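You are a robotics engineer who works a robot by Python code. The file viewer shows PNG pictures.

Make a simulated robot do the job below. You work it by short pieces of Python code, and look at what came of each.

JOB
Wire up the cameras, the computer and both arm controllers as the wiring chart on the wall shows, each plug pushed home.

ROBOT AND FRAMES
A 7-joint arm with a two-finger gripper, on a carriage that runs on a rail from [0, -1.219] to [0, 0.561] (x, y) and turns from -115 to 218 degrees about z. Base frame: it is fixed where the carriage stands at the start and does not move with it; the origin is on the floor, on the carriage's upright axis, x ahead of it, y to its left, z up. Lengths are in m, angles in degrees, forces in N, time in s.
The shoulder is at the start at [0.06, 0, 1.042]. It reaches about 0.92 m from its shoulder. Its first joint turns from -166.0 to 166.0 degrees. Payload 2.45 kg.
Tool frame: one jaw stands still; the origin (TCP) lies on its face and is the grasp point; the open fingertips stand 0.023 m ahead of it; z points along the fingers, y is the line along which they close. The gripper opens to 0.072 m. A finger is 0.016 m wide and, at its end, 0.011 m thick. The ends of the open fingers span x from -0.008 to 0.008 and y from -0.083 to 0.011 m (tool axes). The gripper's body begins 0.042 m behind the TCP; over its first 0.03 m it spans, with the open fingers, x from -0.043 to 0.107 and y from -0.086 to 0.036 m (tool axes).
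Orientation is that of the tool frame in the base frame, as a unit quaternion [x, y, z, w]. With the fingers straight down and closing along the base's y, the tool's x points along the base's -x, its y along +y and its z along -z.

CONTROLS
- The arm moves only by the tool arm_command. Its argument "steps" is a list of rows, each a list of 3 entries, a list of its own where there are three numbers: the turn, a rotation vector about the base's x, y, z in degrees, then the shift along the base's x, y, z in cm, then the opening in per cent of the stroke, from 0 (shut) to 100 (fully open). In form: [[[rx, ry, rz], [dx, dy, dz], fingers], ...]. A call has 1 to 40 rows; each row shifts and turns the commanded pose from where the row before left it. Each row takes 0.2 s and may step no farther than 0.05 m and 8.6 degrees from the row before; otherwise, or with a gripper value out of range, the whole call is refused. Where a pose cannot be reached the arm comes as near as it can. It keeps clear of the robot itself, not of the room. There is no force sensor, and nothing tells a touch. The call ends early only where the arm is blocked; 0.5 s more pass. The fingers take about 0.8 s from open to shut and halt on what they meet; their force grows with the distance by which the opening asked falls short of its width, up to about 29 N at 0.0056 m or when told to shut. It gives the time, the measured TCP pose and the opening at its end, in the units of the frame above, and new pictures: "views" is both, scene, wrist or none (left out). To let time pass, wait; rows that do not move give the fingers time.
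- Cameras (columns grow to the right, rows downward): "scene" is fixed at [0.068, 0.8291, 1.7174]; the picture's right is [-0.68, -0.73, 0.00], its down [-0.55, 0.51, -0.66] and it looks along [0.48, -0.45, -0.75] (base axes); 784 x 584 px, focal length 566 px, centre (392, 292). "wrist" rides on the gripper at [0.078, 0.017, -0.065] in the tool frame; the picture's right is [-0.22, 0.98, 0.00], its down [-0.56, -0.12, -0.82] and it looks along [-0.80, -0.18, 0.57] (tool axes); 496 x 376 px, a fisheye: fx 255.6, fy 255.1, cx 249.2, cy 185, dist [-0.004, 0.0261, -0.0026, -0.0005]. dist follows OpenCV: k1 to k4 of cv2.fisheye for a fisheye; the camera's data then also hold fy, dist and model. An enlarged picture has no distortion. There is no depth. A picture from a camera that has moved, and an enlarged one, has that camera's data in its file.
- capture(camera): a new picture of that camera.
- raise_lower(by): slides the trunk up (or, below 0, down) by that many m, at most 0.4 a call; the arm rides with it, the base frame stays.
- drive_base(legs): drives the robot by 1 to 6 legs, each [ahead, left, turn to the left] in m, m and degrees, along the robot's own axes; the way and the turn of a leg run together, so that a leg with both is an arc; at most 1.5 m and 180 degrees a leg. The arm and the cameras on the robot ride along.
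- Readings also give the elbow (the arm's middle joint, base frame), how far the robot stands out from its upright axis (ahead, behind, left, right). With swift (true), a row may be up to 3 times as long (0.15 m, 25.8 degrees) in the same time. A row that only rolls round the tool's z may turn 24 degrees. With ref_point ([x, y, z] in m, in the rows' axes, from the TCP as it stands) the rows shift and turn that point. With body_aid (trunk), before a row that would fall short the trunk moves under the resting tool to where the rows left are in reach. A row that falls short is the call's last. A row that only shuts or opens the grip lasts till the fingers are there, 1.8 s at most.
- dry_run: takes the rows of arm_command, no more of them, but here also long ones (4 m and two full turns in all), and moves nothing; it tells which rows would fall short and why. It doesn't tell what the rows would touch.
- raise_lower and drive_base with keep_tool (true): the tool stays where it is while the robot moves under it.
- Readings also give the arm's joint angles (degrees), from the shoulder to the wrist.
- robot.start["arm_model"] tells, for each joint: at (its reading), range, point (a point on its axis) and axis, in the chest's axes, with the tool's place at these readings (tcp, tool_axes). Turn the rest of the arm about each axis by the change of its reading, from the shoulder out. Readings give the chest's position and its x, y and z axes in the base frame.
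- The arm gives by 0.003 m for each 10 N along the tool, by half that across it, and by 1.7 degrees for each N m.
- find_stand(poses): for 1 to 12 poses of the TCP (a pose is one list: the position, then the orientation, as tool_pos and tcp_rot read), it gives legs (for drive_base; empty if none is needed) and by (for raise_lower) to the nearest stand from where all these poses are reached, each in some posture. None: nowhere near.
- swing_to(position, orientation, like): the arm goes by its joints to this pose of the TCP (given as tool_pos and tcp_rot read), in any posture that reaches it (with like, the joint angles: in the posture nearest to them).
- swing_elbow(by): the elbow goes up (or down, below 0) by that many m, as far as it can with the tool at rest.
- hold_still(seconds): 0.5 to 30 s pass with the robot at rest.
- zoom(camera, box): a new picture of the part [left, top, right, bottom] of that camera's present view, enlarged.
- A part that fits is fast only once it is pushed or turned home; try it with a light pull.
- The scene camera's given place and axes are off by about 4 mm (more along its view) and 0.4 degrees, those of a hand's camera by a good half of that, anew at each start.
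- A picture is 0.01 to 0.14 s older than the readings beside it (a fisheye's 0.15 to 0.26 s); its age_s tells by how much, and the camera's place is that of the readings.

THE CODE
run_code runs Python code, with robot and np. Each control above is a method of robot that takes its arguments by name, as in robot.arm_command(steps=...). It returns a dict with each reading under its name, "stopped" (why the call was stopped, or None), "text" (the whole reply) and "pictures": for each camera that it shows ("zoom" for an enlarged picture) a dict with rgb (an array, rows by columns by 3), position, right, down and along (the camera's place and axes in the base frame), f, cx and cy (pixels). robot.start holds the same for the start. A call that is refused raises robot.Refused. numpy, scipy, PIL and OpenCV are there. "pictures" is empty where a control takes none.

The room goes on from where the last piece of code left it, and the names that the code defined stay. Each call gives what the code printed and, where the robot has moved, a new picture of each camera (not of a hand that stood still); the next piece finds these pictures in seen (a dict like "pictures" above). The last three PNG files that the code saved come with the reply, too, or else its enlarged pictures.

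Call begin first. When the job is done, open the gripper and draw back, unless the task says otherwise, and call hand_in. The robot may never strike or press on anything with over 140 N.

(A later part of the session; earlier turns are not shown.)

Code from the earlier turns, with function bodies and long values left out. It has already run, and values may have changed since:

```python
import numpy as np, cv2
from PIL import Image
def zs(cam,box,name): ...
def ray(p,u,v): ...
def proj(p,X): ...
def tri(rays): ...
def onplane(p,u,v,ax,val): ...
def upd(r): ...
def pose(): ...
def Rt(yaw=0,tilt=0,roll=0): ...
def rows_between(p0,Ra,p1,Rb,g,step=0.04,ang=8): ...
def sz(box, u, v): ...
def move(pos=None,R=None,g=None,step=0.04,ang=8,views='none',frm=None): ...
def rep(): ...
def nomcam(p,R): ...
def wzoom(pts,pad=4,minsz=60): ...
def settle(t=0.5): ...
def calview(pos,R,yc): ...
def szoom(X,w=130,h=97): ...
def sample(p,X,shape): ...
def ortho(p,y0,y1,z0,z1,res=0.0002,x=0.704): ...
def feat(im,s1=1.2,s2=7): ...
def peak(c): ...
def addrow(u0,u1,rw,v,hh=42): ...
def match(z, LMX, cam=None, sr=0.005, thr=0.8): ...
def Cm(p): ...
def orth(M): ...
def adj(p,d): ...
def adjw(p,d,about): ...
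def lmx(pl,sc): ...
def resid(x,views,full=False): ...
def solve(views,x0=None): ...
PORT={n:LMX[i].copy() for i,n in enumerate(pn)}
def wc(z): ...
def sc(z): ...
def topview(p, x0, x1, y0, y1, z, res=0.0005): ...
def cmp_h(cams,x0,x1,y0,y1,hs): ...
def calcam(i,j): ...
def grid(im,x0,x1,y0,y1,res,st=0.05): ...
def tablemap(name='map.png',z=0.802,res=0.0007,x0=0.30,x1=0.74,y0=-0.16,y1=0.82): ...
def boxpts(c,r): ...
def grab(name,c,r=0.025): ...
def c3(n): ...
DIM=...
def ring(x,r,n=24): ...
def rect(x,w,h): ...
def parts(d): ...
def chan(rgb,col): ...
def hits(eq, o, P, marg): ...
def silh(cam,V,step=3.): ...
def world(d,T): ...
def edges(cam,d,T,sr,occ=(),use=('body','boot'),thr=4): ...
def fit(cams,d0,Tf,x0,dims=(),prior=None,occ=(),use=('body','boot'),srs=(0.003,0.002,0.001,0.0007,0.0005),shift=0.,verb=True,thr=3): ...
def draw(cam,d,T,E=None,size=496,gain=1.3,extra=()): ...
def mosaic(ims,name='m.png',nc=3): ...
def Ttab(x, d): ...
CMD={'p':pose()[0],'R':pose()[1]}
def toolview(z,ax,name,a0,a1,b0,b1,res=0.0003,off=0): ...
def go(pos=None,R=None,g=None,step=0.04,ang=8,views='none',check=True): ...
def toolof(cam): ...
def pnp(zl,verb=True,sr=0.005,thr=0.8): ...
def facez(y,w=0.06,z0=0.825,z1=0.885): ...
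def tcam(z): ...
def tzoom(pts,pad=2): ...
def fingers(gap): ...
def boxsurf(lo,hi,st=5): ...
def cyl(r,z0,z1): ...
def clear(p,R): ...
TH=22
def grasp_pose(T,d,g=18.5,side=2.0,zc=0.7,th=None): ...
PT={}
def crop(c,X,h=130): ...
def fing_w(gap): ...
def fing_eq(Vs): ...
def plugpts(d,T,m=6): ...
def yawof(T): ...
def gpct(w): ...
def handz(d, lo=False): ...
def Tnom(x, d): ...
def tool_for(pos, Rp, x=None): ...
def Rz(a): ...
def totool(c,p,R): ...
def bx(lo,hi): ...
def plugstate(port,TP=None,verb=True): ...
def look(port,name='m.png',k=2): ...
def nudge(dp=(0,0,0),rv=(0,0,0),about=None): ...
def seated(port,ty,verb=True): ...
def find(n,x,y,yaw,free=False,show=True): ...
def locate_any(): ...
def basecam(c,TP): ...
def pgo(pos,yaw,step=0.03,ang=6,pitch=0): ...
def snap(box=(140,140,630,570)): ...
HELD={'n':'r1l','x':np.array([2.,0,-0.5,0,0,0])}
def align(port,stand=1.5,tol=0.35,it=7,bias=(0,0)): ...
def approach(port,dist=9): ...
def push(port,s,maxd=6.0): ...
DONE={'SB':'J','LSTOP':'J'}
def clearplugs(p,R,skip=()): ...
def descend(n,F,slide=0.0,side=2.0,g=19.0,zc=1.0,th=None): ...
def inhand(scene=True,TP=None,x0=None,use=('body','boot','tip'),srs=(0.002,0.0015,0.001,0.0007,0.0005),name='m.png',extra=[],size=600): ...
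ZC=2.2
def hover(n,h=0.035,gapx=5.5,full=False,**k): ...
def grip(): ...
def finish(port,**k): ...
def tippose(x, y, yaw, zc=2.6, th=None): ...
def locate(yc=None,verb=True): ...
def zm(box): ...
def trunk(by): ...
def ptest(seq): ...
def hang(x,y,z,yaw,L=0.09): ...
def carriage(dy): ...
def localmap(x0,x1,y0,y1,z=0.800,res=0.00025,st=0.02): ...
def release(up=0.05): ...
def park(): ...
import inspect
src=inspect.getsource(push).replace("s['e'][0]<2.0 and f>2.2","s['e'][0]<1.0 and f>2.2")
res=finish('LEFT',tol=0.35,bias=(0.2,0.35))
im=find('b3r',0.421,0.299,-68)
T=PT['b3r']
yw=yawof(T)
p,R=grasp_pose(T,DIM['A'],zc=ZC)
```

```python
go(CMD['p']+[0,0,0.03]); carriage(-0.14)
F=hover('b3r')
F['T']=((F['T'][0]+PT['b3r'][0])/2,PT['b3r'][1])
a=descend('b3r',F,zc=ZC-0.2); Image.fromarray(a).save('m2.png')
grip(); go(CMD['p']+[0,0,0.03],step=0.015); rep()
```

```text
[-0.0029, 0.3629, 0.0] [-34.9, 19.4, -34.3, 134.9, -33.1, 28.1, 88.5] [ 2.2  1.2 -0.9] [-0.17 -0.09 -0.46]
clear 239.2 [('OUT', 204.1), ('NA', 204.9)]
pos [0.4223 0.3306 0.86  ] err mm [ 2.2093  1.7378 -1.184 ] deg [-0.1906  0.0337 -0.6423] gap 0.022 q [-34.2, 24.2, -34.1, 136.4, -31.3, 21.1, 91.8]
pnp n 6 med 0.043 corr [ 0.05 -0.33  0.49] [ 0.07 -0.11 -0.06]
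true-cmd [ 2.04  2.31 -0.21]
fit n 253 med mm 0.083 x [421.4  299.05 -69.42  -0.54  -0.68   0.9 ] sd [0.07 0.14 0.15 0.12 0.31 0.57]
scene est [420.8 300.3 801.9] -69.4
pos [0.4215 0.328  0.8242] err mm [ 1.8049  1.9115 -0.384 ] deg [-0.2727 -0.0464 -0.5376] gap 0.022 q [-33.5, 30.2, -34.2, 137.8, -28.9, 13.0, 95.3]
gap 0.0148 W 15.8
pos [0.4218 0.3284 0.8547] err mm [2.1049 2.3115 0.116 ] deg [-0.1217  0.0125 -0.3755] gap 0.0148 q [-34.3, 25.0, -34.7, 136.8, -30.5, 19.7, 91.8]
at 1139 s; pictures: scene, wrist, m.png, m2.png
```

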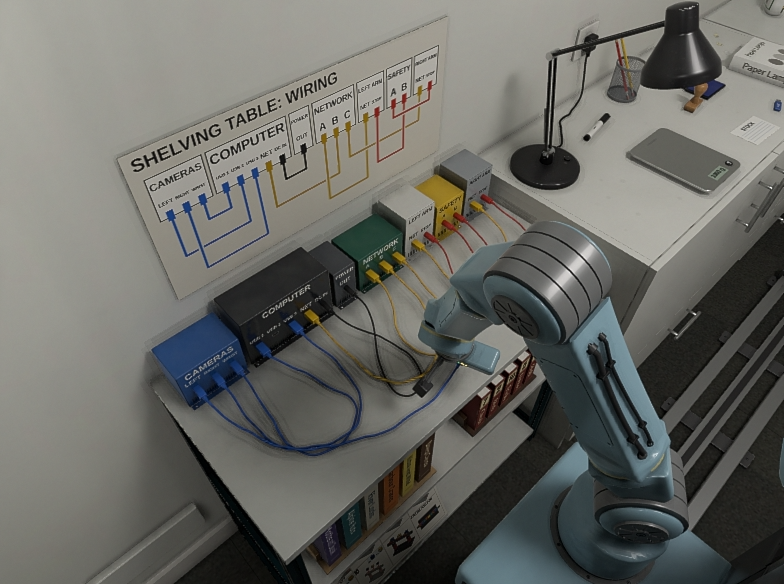

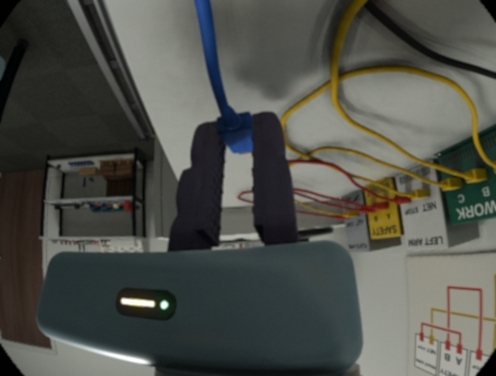

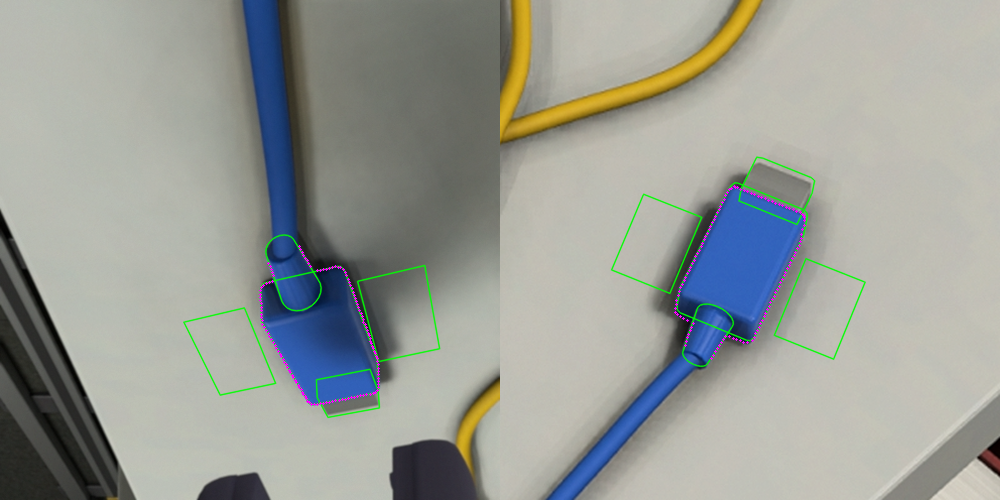

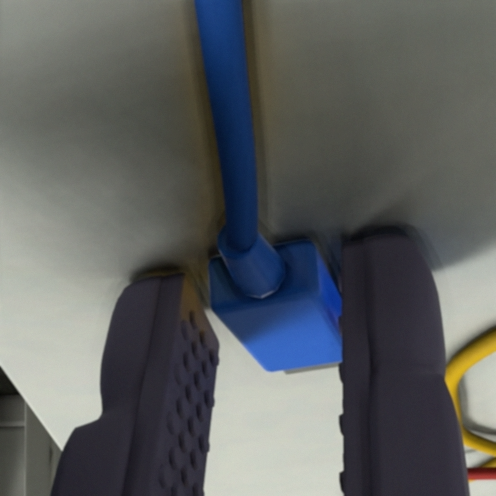

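```python
pgo([0.49,0.35,0.93],-50,step=0.025); pgo([0.60,0.44,0.97],-15,step=0.025); carriage(0.12)
pgo([0.645,0.52,0.905],42,step=0.02); settle(); rep()
TP,nn=locate_any(); print(nn,np.round((TP[0]-CMD['p'])*1000,2))
F=inhand(TP=TP)
```

```text
[0.0006, 0.4827, -0.5] [-5.0, 19.0, -7.2, 106.8, -15.7, 38.3, 8.4] [ 3.   0.2 -1. ] [-0.39 -0.07 -0.54]
pos [0.6197 0.5088 0.9273] err mm [-0.4248  0.3772 -0.534 ] deg [ 0.0763 -0.2791 -0.7215] gap 0.0148 q [19.4, 32.2, 25.2, 100.5, -7.4, 37.9, -52.9]
pnp n 23 med 0.075 corr [-0.01 -0.4  -0.69] [ 0.04 -0.03  0.14]
23 [-0.18  0.22 -0.65]
fit n 171 med mm 0.091 x [ 0.6   0.5  -0.96 -0.29 -0.5  -0.09] sd [0.07 0.09 0.08 0.2  0.2  0.41]
at 1148 s; pictures: scene, wrist, m.png
```

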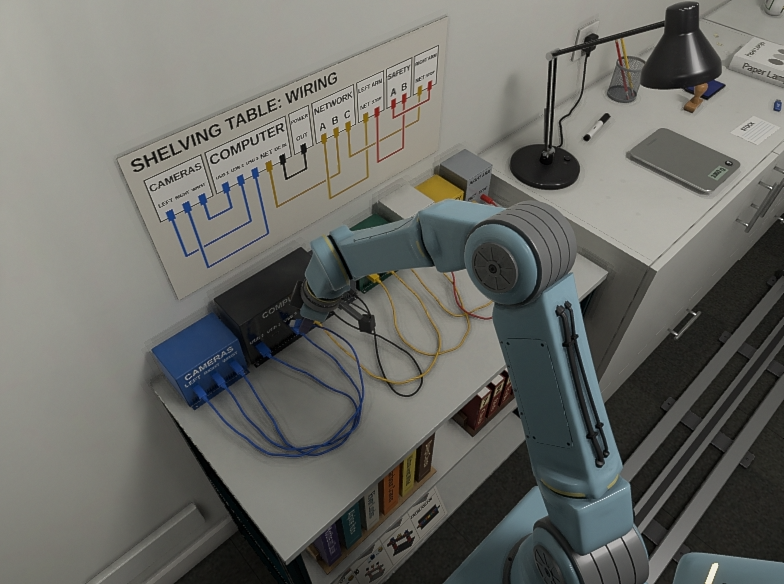

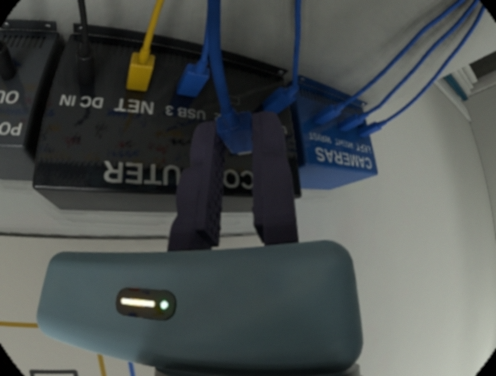

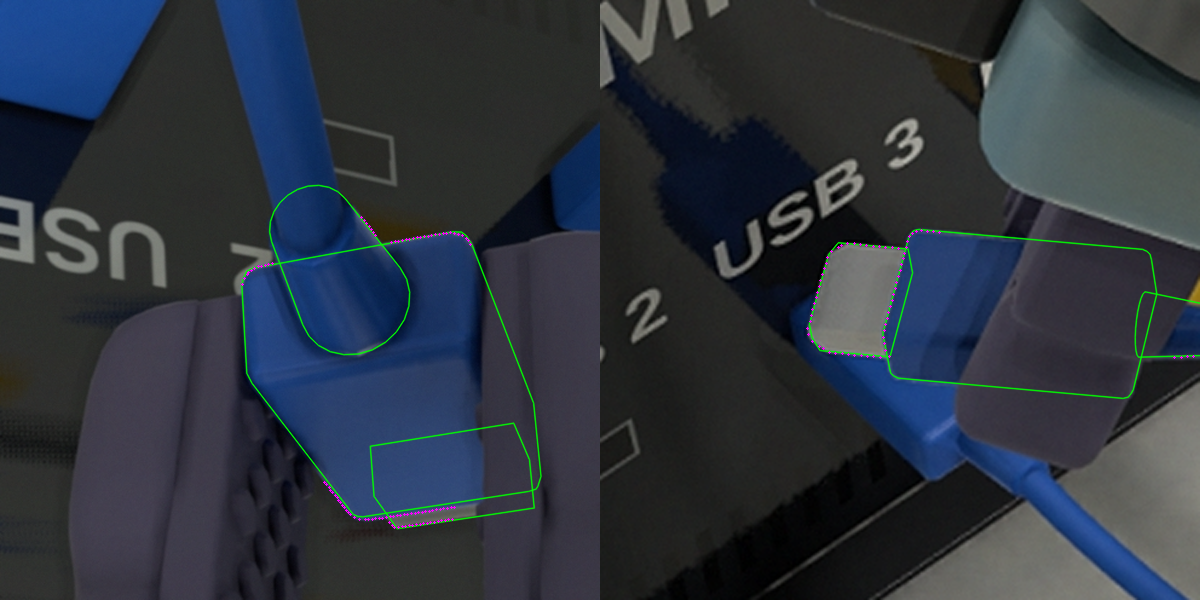

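```python
HELD['x']=F['x'].copy()
pgo([0.655,0.5395,0.895],3,step=0.02,ang=7); approach('USB2'); s=plugstate('USB2'); look('USB2','m2.png'); rep()
print('clear',clear(*tool_for(PORT['USB2'],np.eye(3))),clearplugs(*tool_for(PORT['USB2'],np.eye(3))))
```

```text
n 22 tip-port [-8.76  0.7   0.44] ang [-0.38 -0.46 -0.67] shoulder -17.76 true-cmd [0.14 1.27 0.11] gap 0.0148
pos [0.652  0.5483 0.8646] err mm [0.3479 1.2727 1.8027] deg [-0.36   -0.5104 -0.6913] gap 0.0148 q [-11.2, 37.6, -5.1, 99.3, -6.5, 24.8, 1.6]
clear 5.4 [('USB3', 4.3), ('USB1', 9.7)]
at 1153 s; pictures: scene, wrist, m2.png
```

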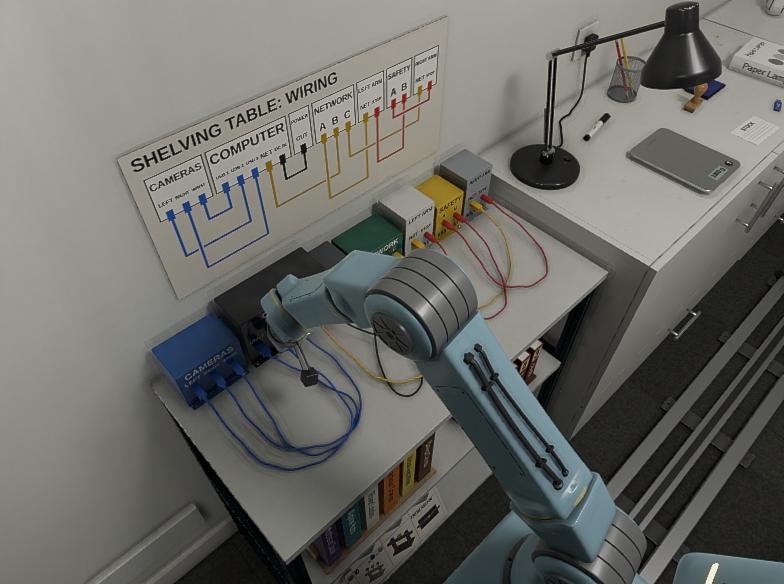

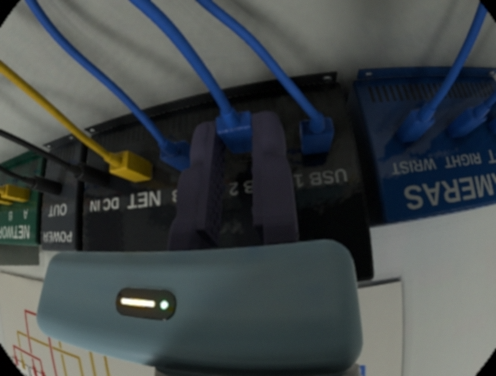

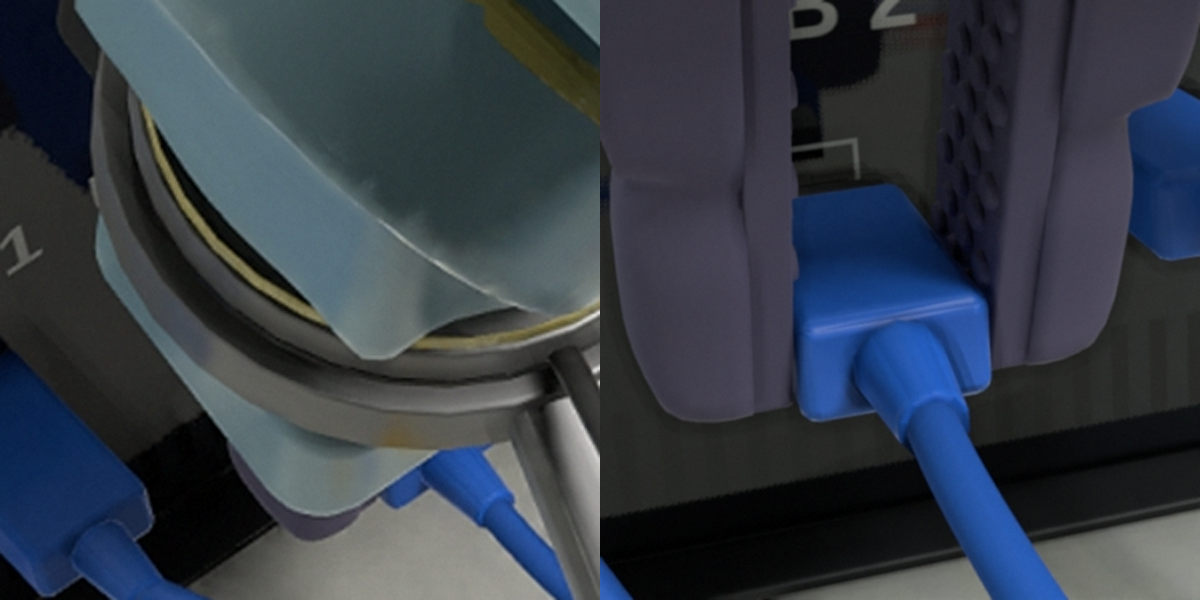

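```python
res=finish('USB2',tol=0.3,bias=(-0.1,0.15)); print(res)
```

```text
clear 5.4 [('USB3', 4.3), ('USB1', 9.7)]
n 22 tip-port [-8.76  0.7   0.44] ang [-0.38 -0.46 -0.67] shoulder -17.76 true-cmd [0.14 1.27 0.11] gap 0.0148
n 22 tip-port [-2.41 -0.55  0.32] ang [-0.41  0.23 -0.16] shoulder -11.41 true-cmd [0.05 0.92 0.41] gap 0.0148
n 22 tip-port [-1.73  0.13  0.27] ang [-0.42  0.26 -0.16] shoulder -10.73 true-cmd [-0.17  1.24  0.52] gap 0.0148
n 22 tip-port [-0.21  0.06  0.18] ang [-0.42  0.28 -0.15] shoulder -9.21 true-cmd [-0.14  1.17  0.44] gap 0.0148
n 21 tip-port [ 0.94 -0.36  0.21] ang [-0.42  0.32 -0.19] shoulder -8.06 true-cmd [-0.47  0.78  0.49] gap 0.0148
n 21 tip-port [ 1.79 -0.29  0.2 ] ang [-0.41  0.38 -0.2 ] shoulder -7.21 true-cmd [-1.09  0.85  0.53] gap 0.0148
n 21 tip-port [ 3.02 -0.16  0.18] ang [-0.43  0.39 -0.23] shoulder -5.98 true-cmd [-1.36  1.    0.51] gap 0.0148
n 21 tip-port [ 4.33 -0.1   0.17] ang [-0.44  0.56 -0.3 ] shoulder -4.67 true-cmd [-2.88  1.12  0.94] gap 0.0148
n 8 tip-port [ 7.96 -0.05  0.2 ] ang [-0.45  0.1   0.1 ] shoulder -1.04 true-cmd [-2.36  0.92  1.14] gap 0.0148
n 8 tip-port [ 8.67 -0.07  0.2 ] ang [-0.43  0.09  0.14] shoulder -0.33 true-cmd [-2.96  0.87  1.13] gap 0.0148
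n 9 tip-port [ 8.94 -0.1   0.2 ] ang [-0.47  0.25 -0.02] shoulder -0.06 true-cmd [-3.9   0.96  1.23] gap 0.0148
n 9 tip-port [ 8.96 -0.07  0.19] ang [-0.44  0.39 -0.05] shoulder -0.03 true-cmd [-5.12  0.98  1.3 ] gap 0.0148
n 9 tip-port [ 9.01 -0.1   0.16] ang [-0.41  0.61 -0.12] shoulder 0.01 true-cmd [-6.28  0.99  1.42] gap 0.0148
HOME 0.01
n 9 tip-port [ 9.01 -0.1   0.2 ] ang [-0.44  0.22  0.04] shoulder 0.01 true-cmd [-0.56  0.91  0.42] gap 0.0148
n 9 tip-port [ 9.   -0.1   0.22] ang [-0.44  0.25 -0.02] shoulder 0.00 true-cmd [0.26 0.94 0.46] gap 0.0148
n 9 tip-port [ 9.  -0.1  0.2] ang [-0.4   0.34  0.01] shoulder 0.00 true-cmd [-1.31  0.9   0.51] gap 0.0148
USB2 shoulder mm 0.20 [ 0.19 -0.48] med 0.07
home
at 1173 s; pictures: scene, wrist, m2.png, map.png
```

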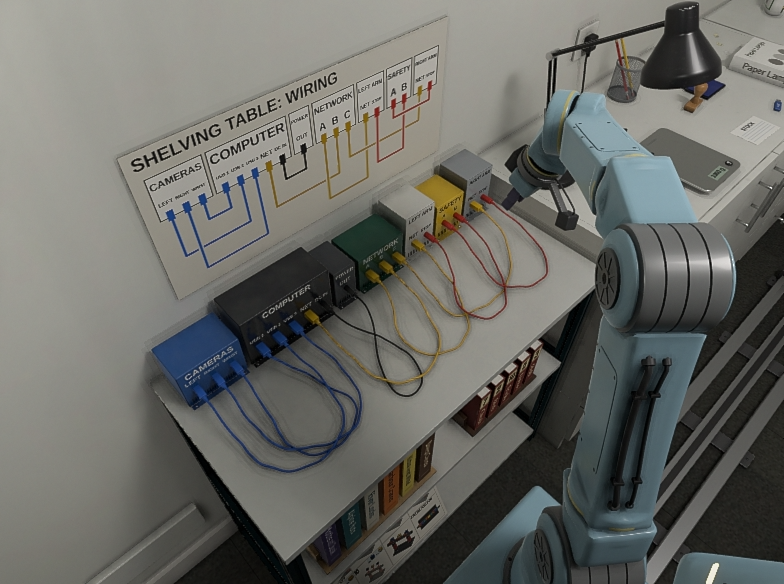

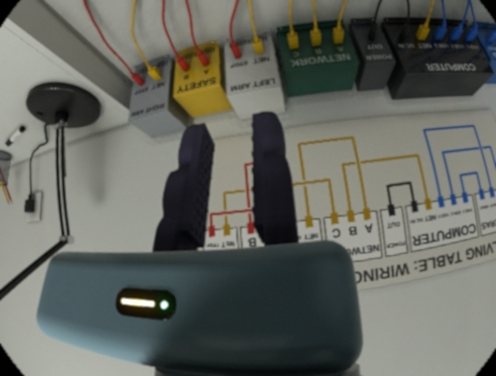

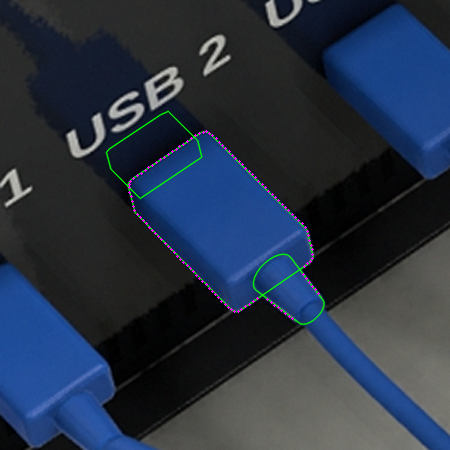

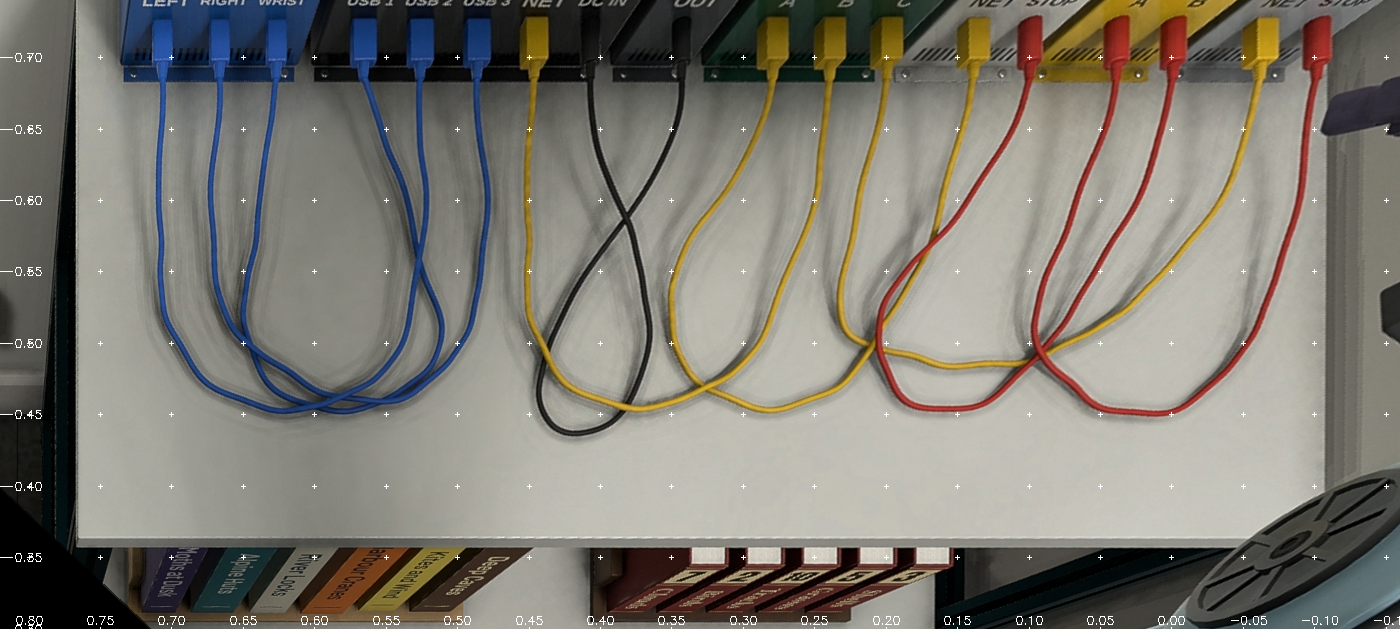

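```python
go(g=100); upd(robot.hold_still(seconds=3))
ims=[cv2.resize(seated(p,DONE[p]),(260,260),interpolation=cv2.INTER_AREA) for p in sorted(PORT,key=lambda k:-PORT[k][1])]
Image.fromarray(np.vstack([np.hstack(ims[i:i+6]) for i in (0,6,12)])).save('all.png'); print(len(DONE))
a=zm([115,100,305,300]); b=zm([260,30,450,230]); mosaic([a,b],'chart.png')
s0=robot.start['pictures']['scene']['rgb']; s1=robot.capture(camera='scene')['pictures']['scene']['rgb']
Image.fromarray(np.hstack([s0,s1]).astype(np.uint8)).save('cmp.png'); rep()
```

```text
LEFT shoulder mm -0.06 [-0.85  0.65] med 0.16
RIGHT shoulder mm -0.00 [-0.43  1.05] med 0.10
WRIST shoulder mm -0.03 [-0.65  0.66] med 0.10
USB1 shoulder mm 0.19 [ 0.14 -0.26] med 0.07
USB2 shoulder mm 0.21 [ 0.19 -0.5 ] med 0.07
USB3 shoulder mm 0.26 [ 0.08 -0.18] med 0.07
CNET shoulder mm -0.01 [0.31 0.16] med 0.09
DC shoulder mm 0.42 [-0.04 -0.02] med 0.12
OUT shoulder mm 0.58 [-0.34 -0.15] med 0.10
NA shoulder mm 0.09 [-0.23  0.41] med 0.05
NB shoulder mm 0.01 [-0.31  0.35] med 0.03
NC shoulder mm -0.02 [-0.47  0.8 ] med 0.05
LNET shoulder mm 0.00 [-0.76  0.83] med 0.09
LSTOP shoulder mm 0.42 [-0.2  -0.31] med 0.15
SA shoulder mm 0.39 [-0.12 -0.15] med 0.19
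SB shoulder mm 0.27 [-0.48 -0.47] med 0.15
RNET shoulder mm 0.05 [-0.59  0.34] med 0.08
RSTOP shoulder mm 0.43 [-0.11 -0.41] med 0.26
18
pos [0.4606 0.1817 1.119 ] err mm [ 0.6  1.7 -1. ] deg [-0.1157 -0.2602 -0.6063] gap 0.072 q [37.3, 12.3, -5.4, 92.7, -0.8, 69.8, -68.6]
at 1177 s; pictures: scene, wrist, all.png, chart.png, cmp.png
```

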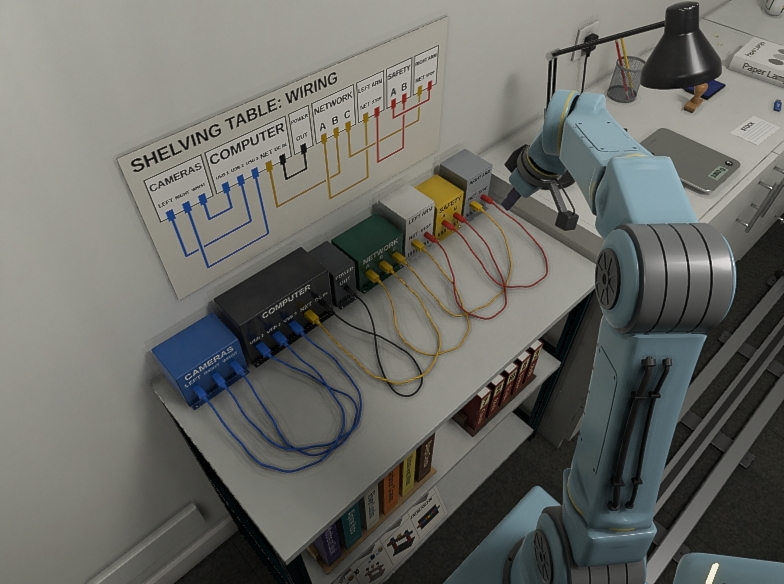

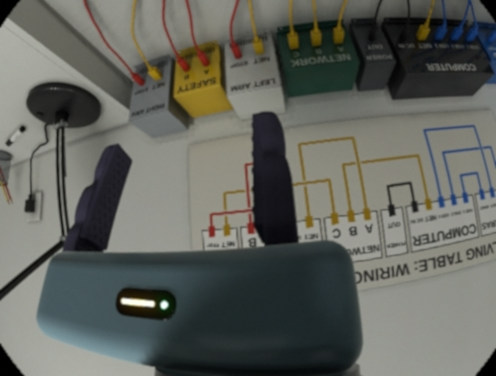

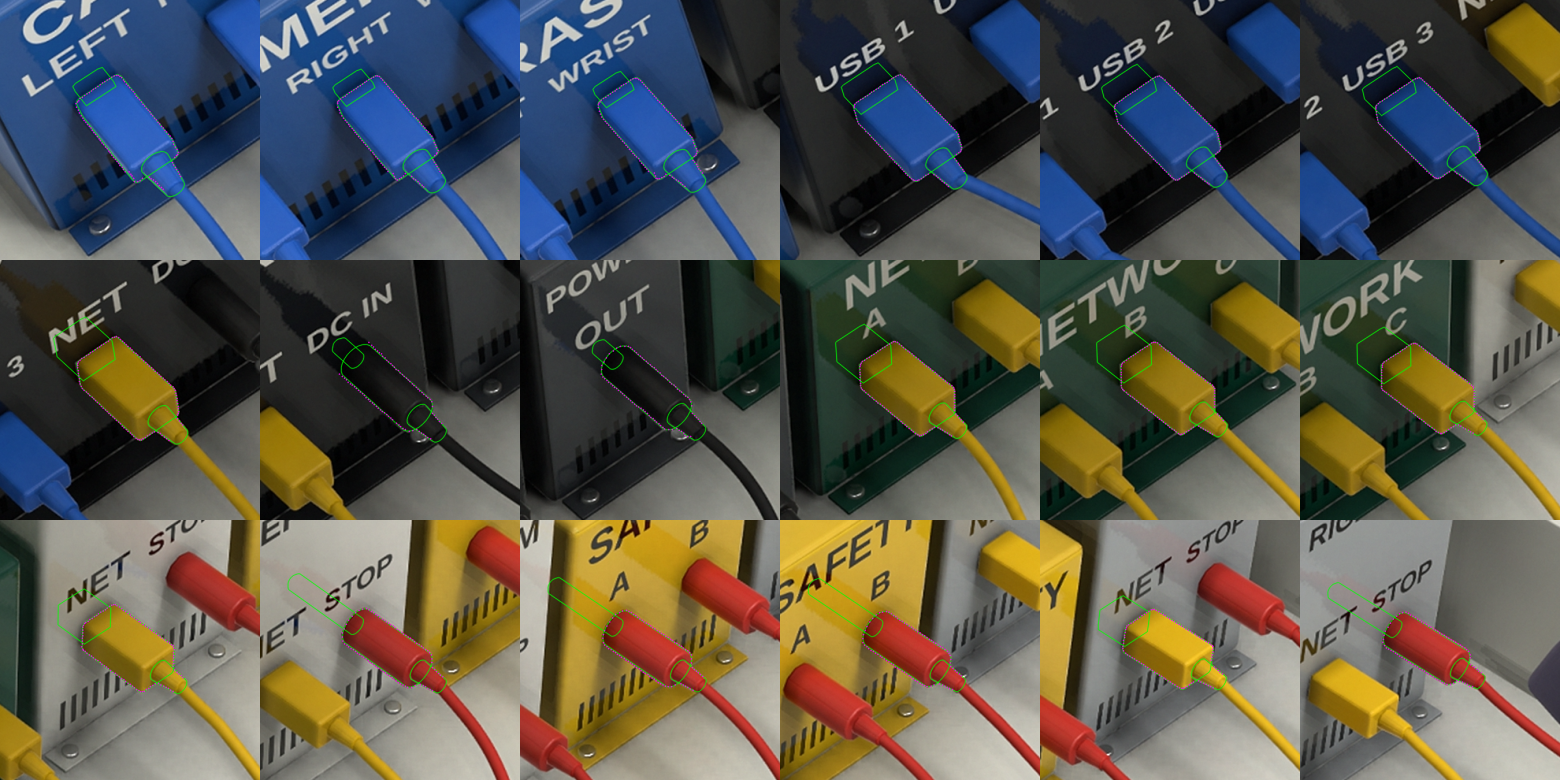

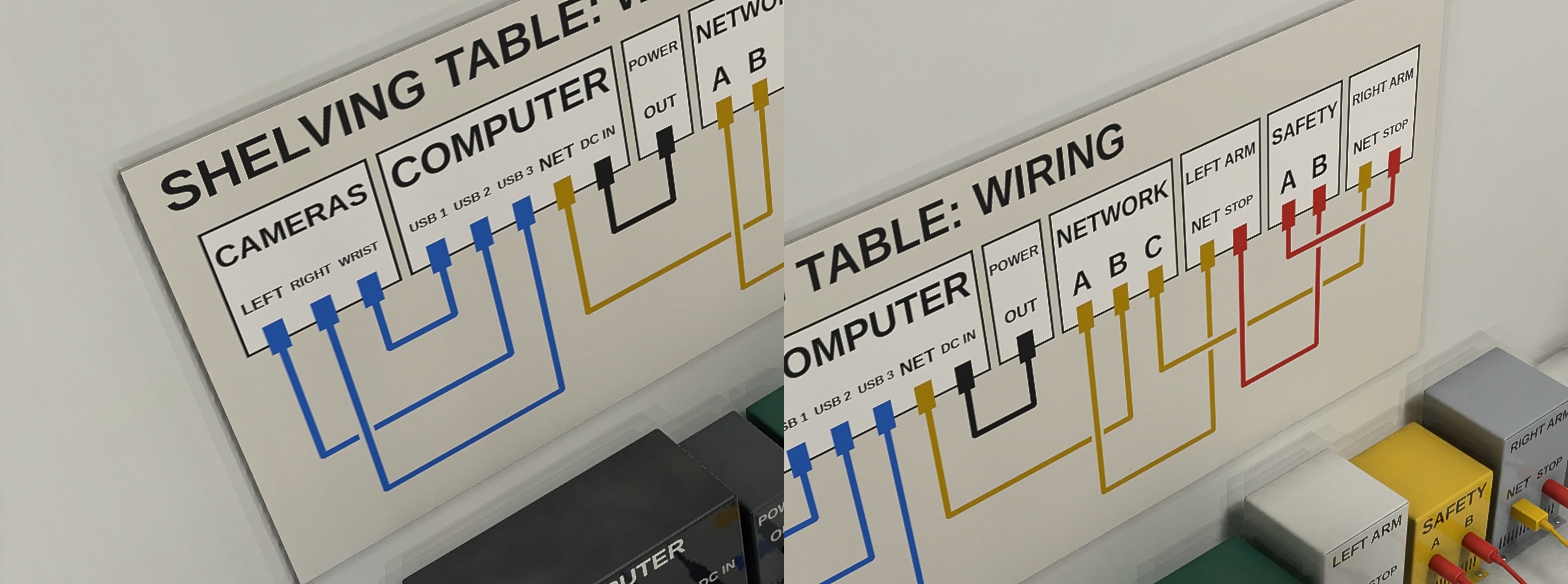

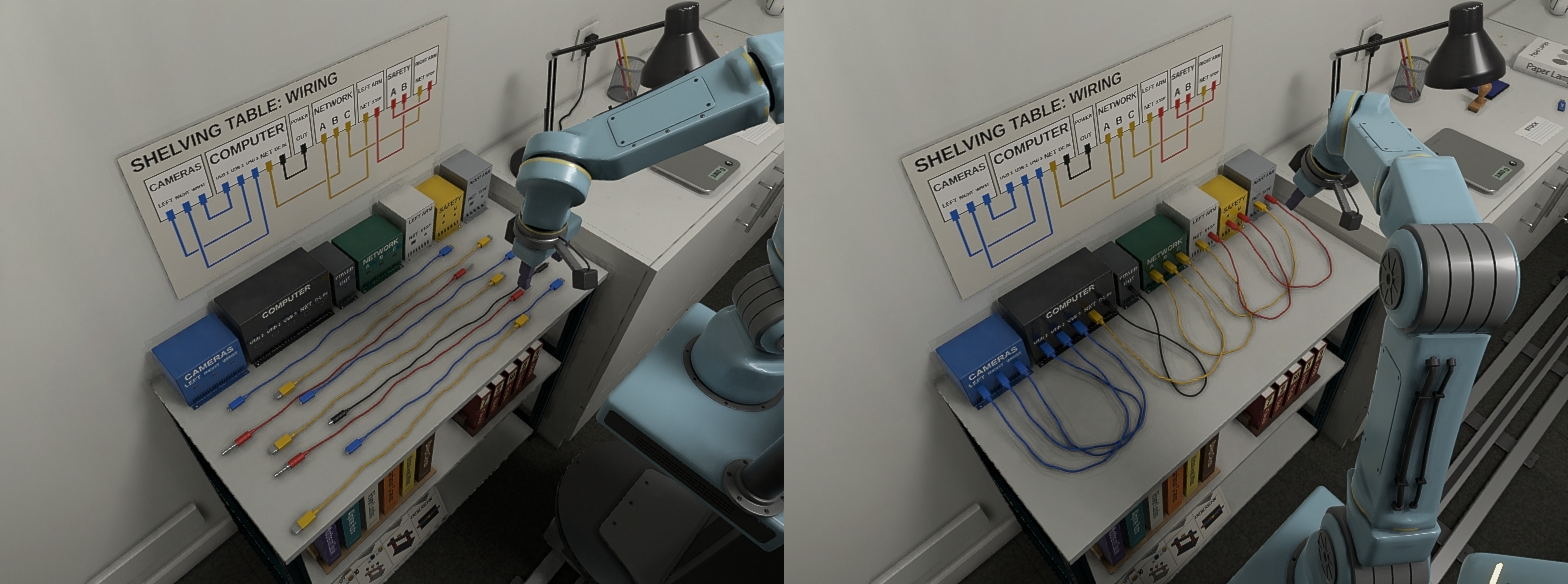

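Request:
hand_in()

```text
Handed in.
```

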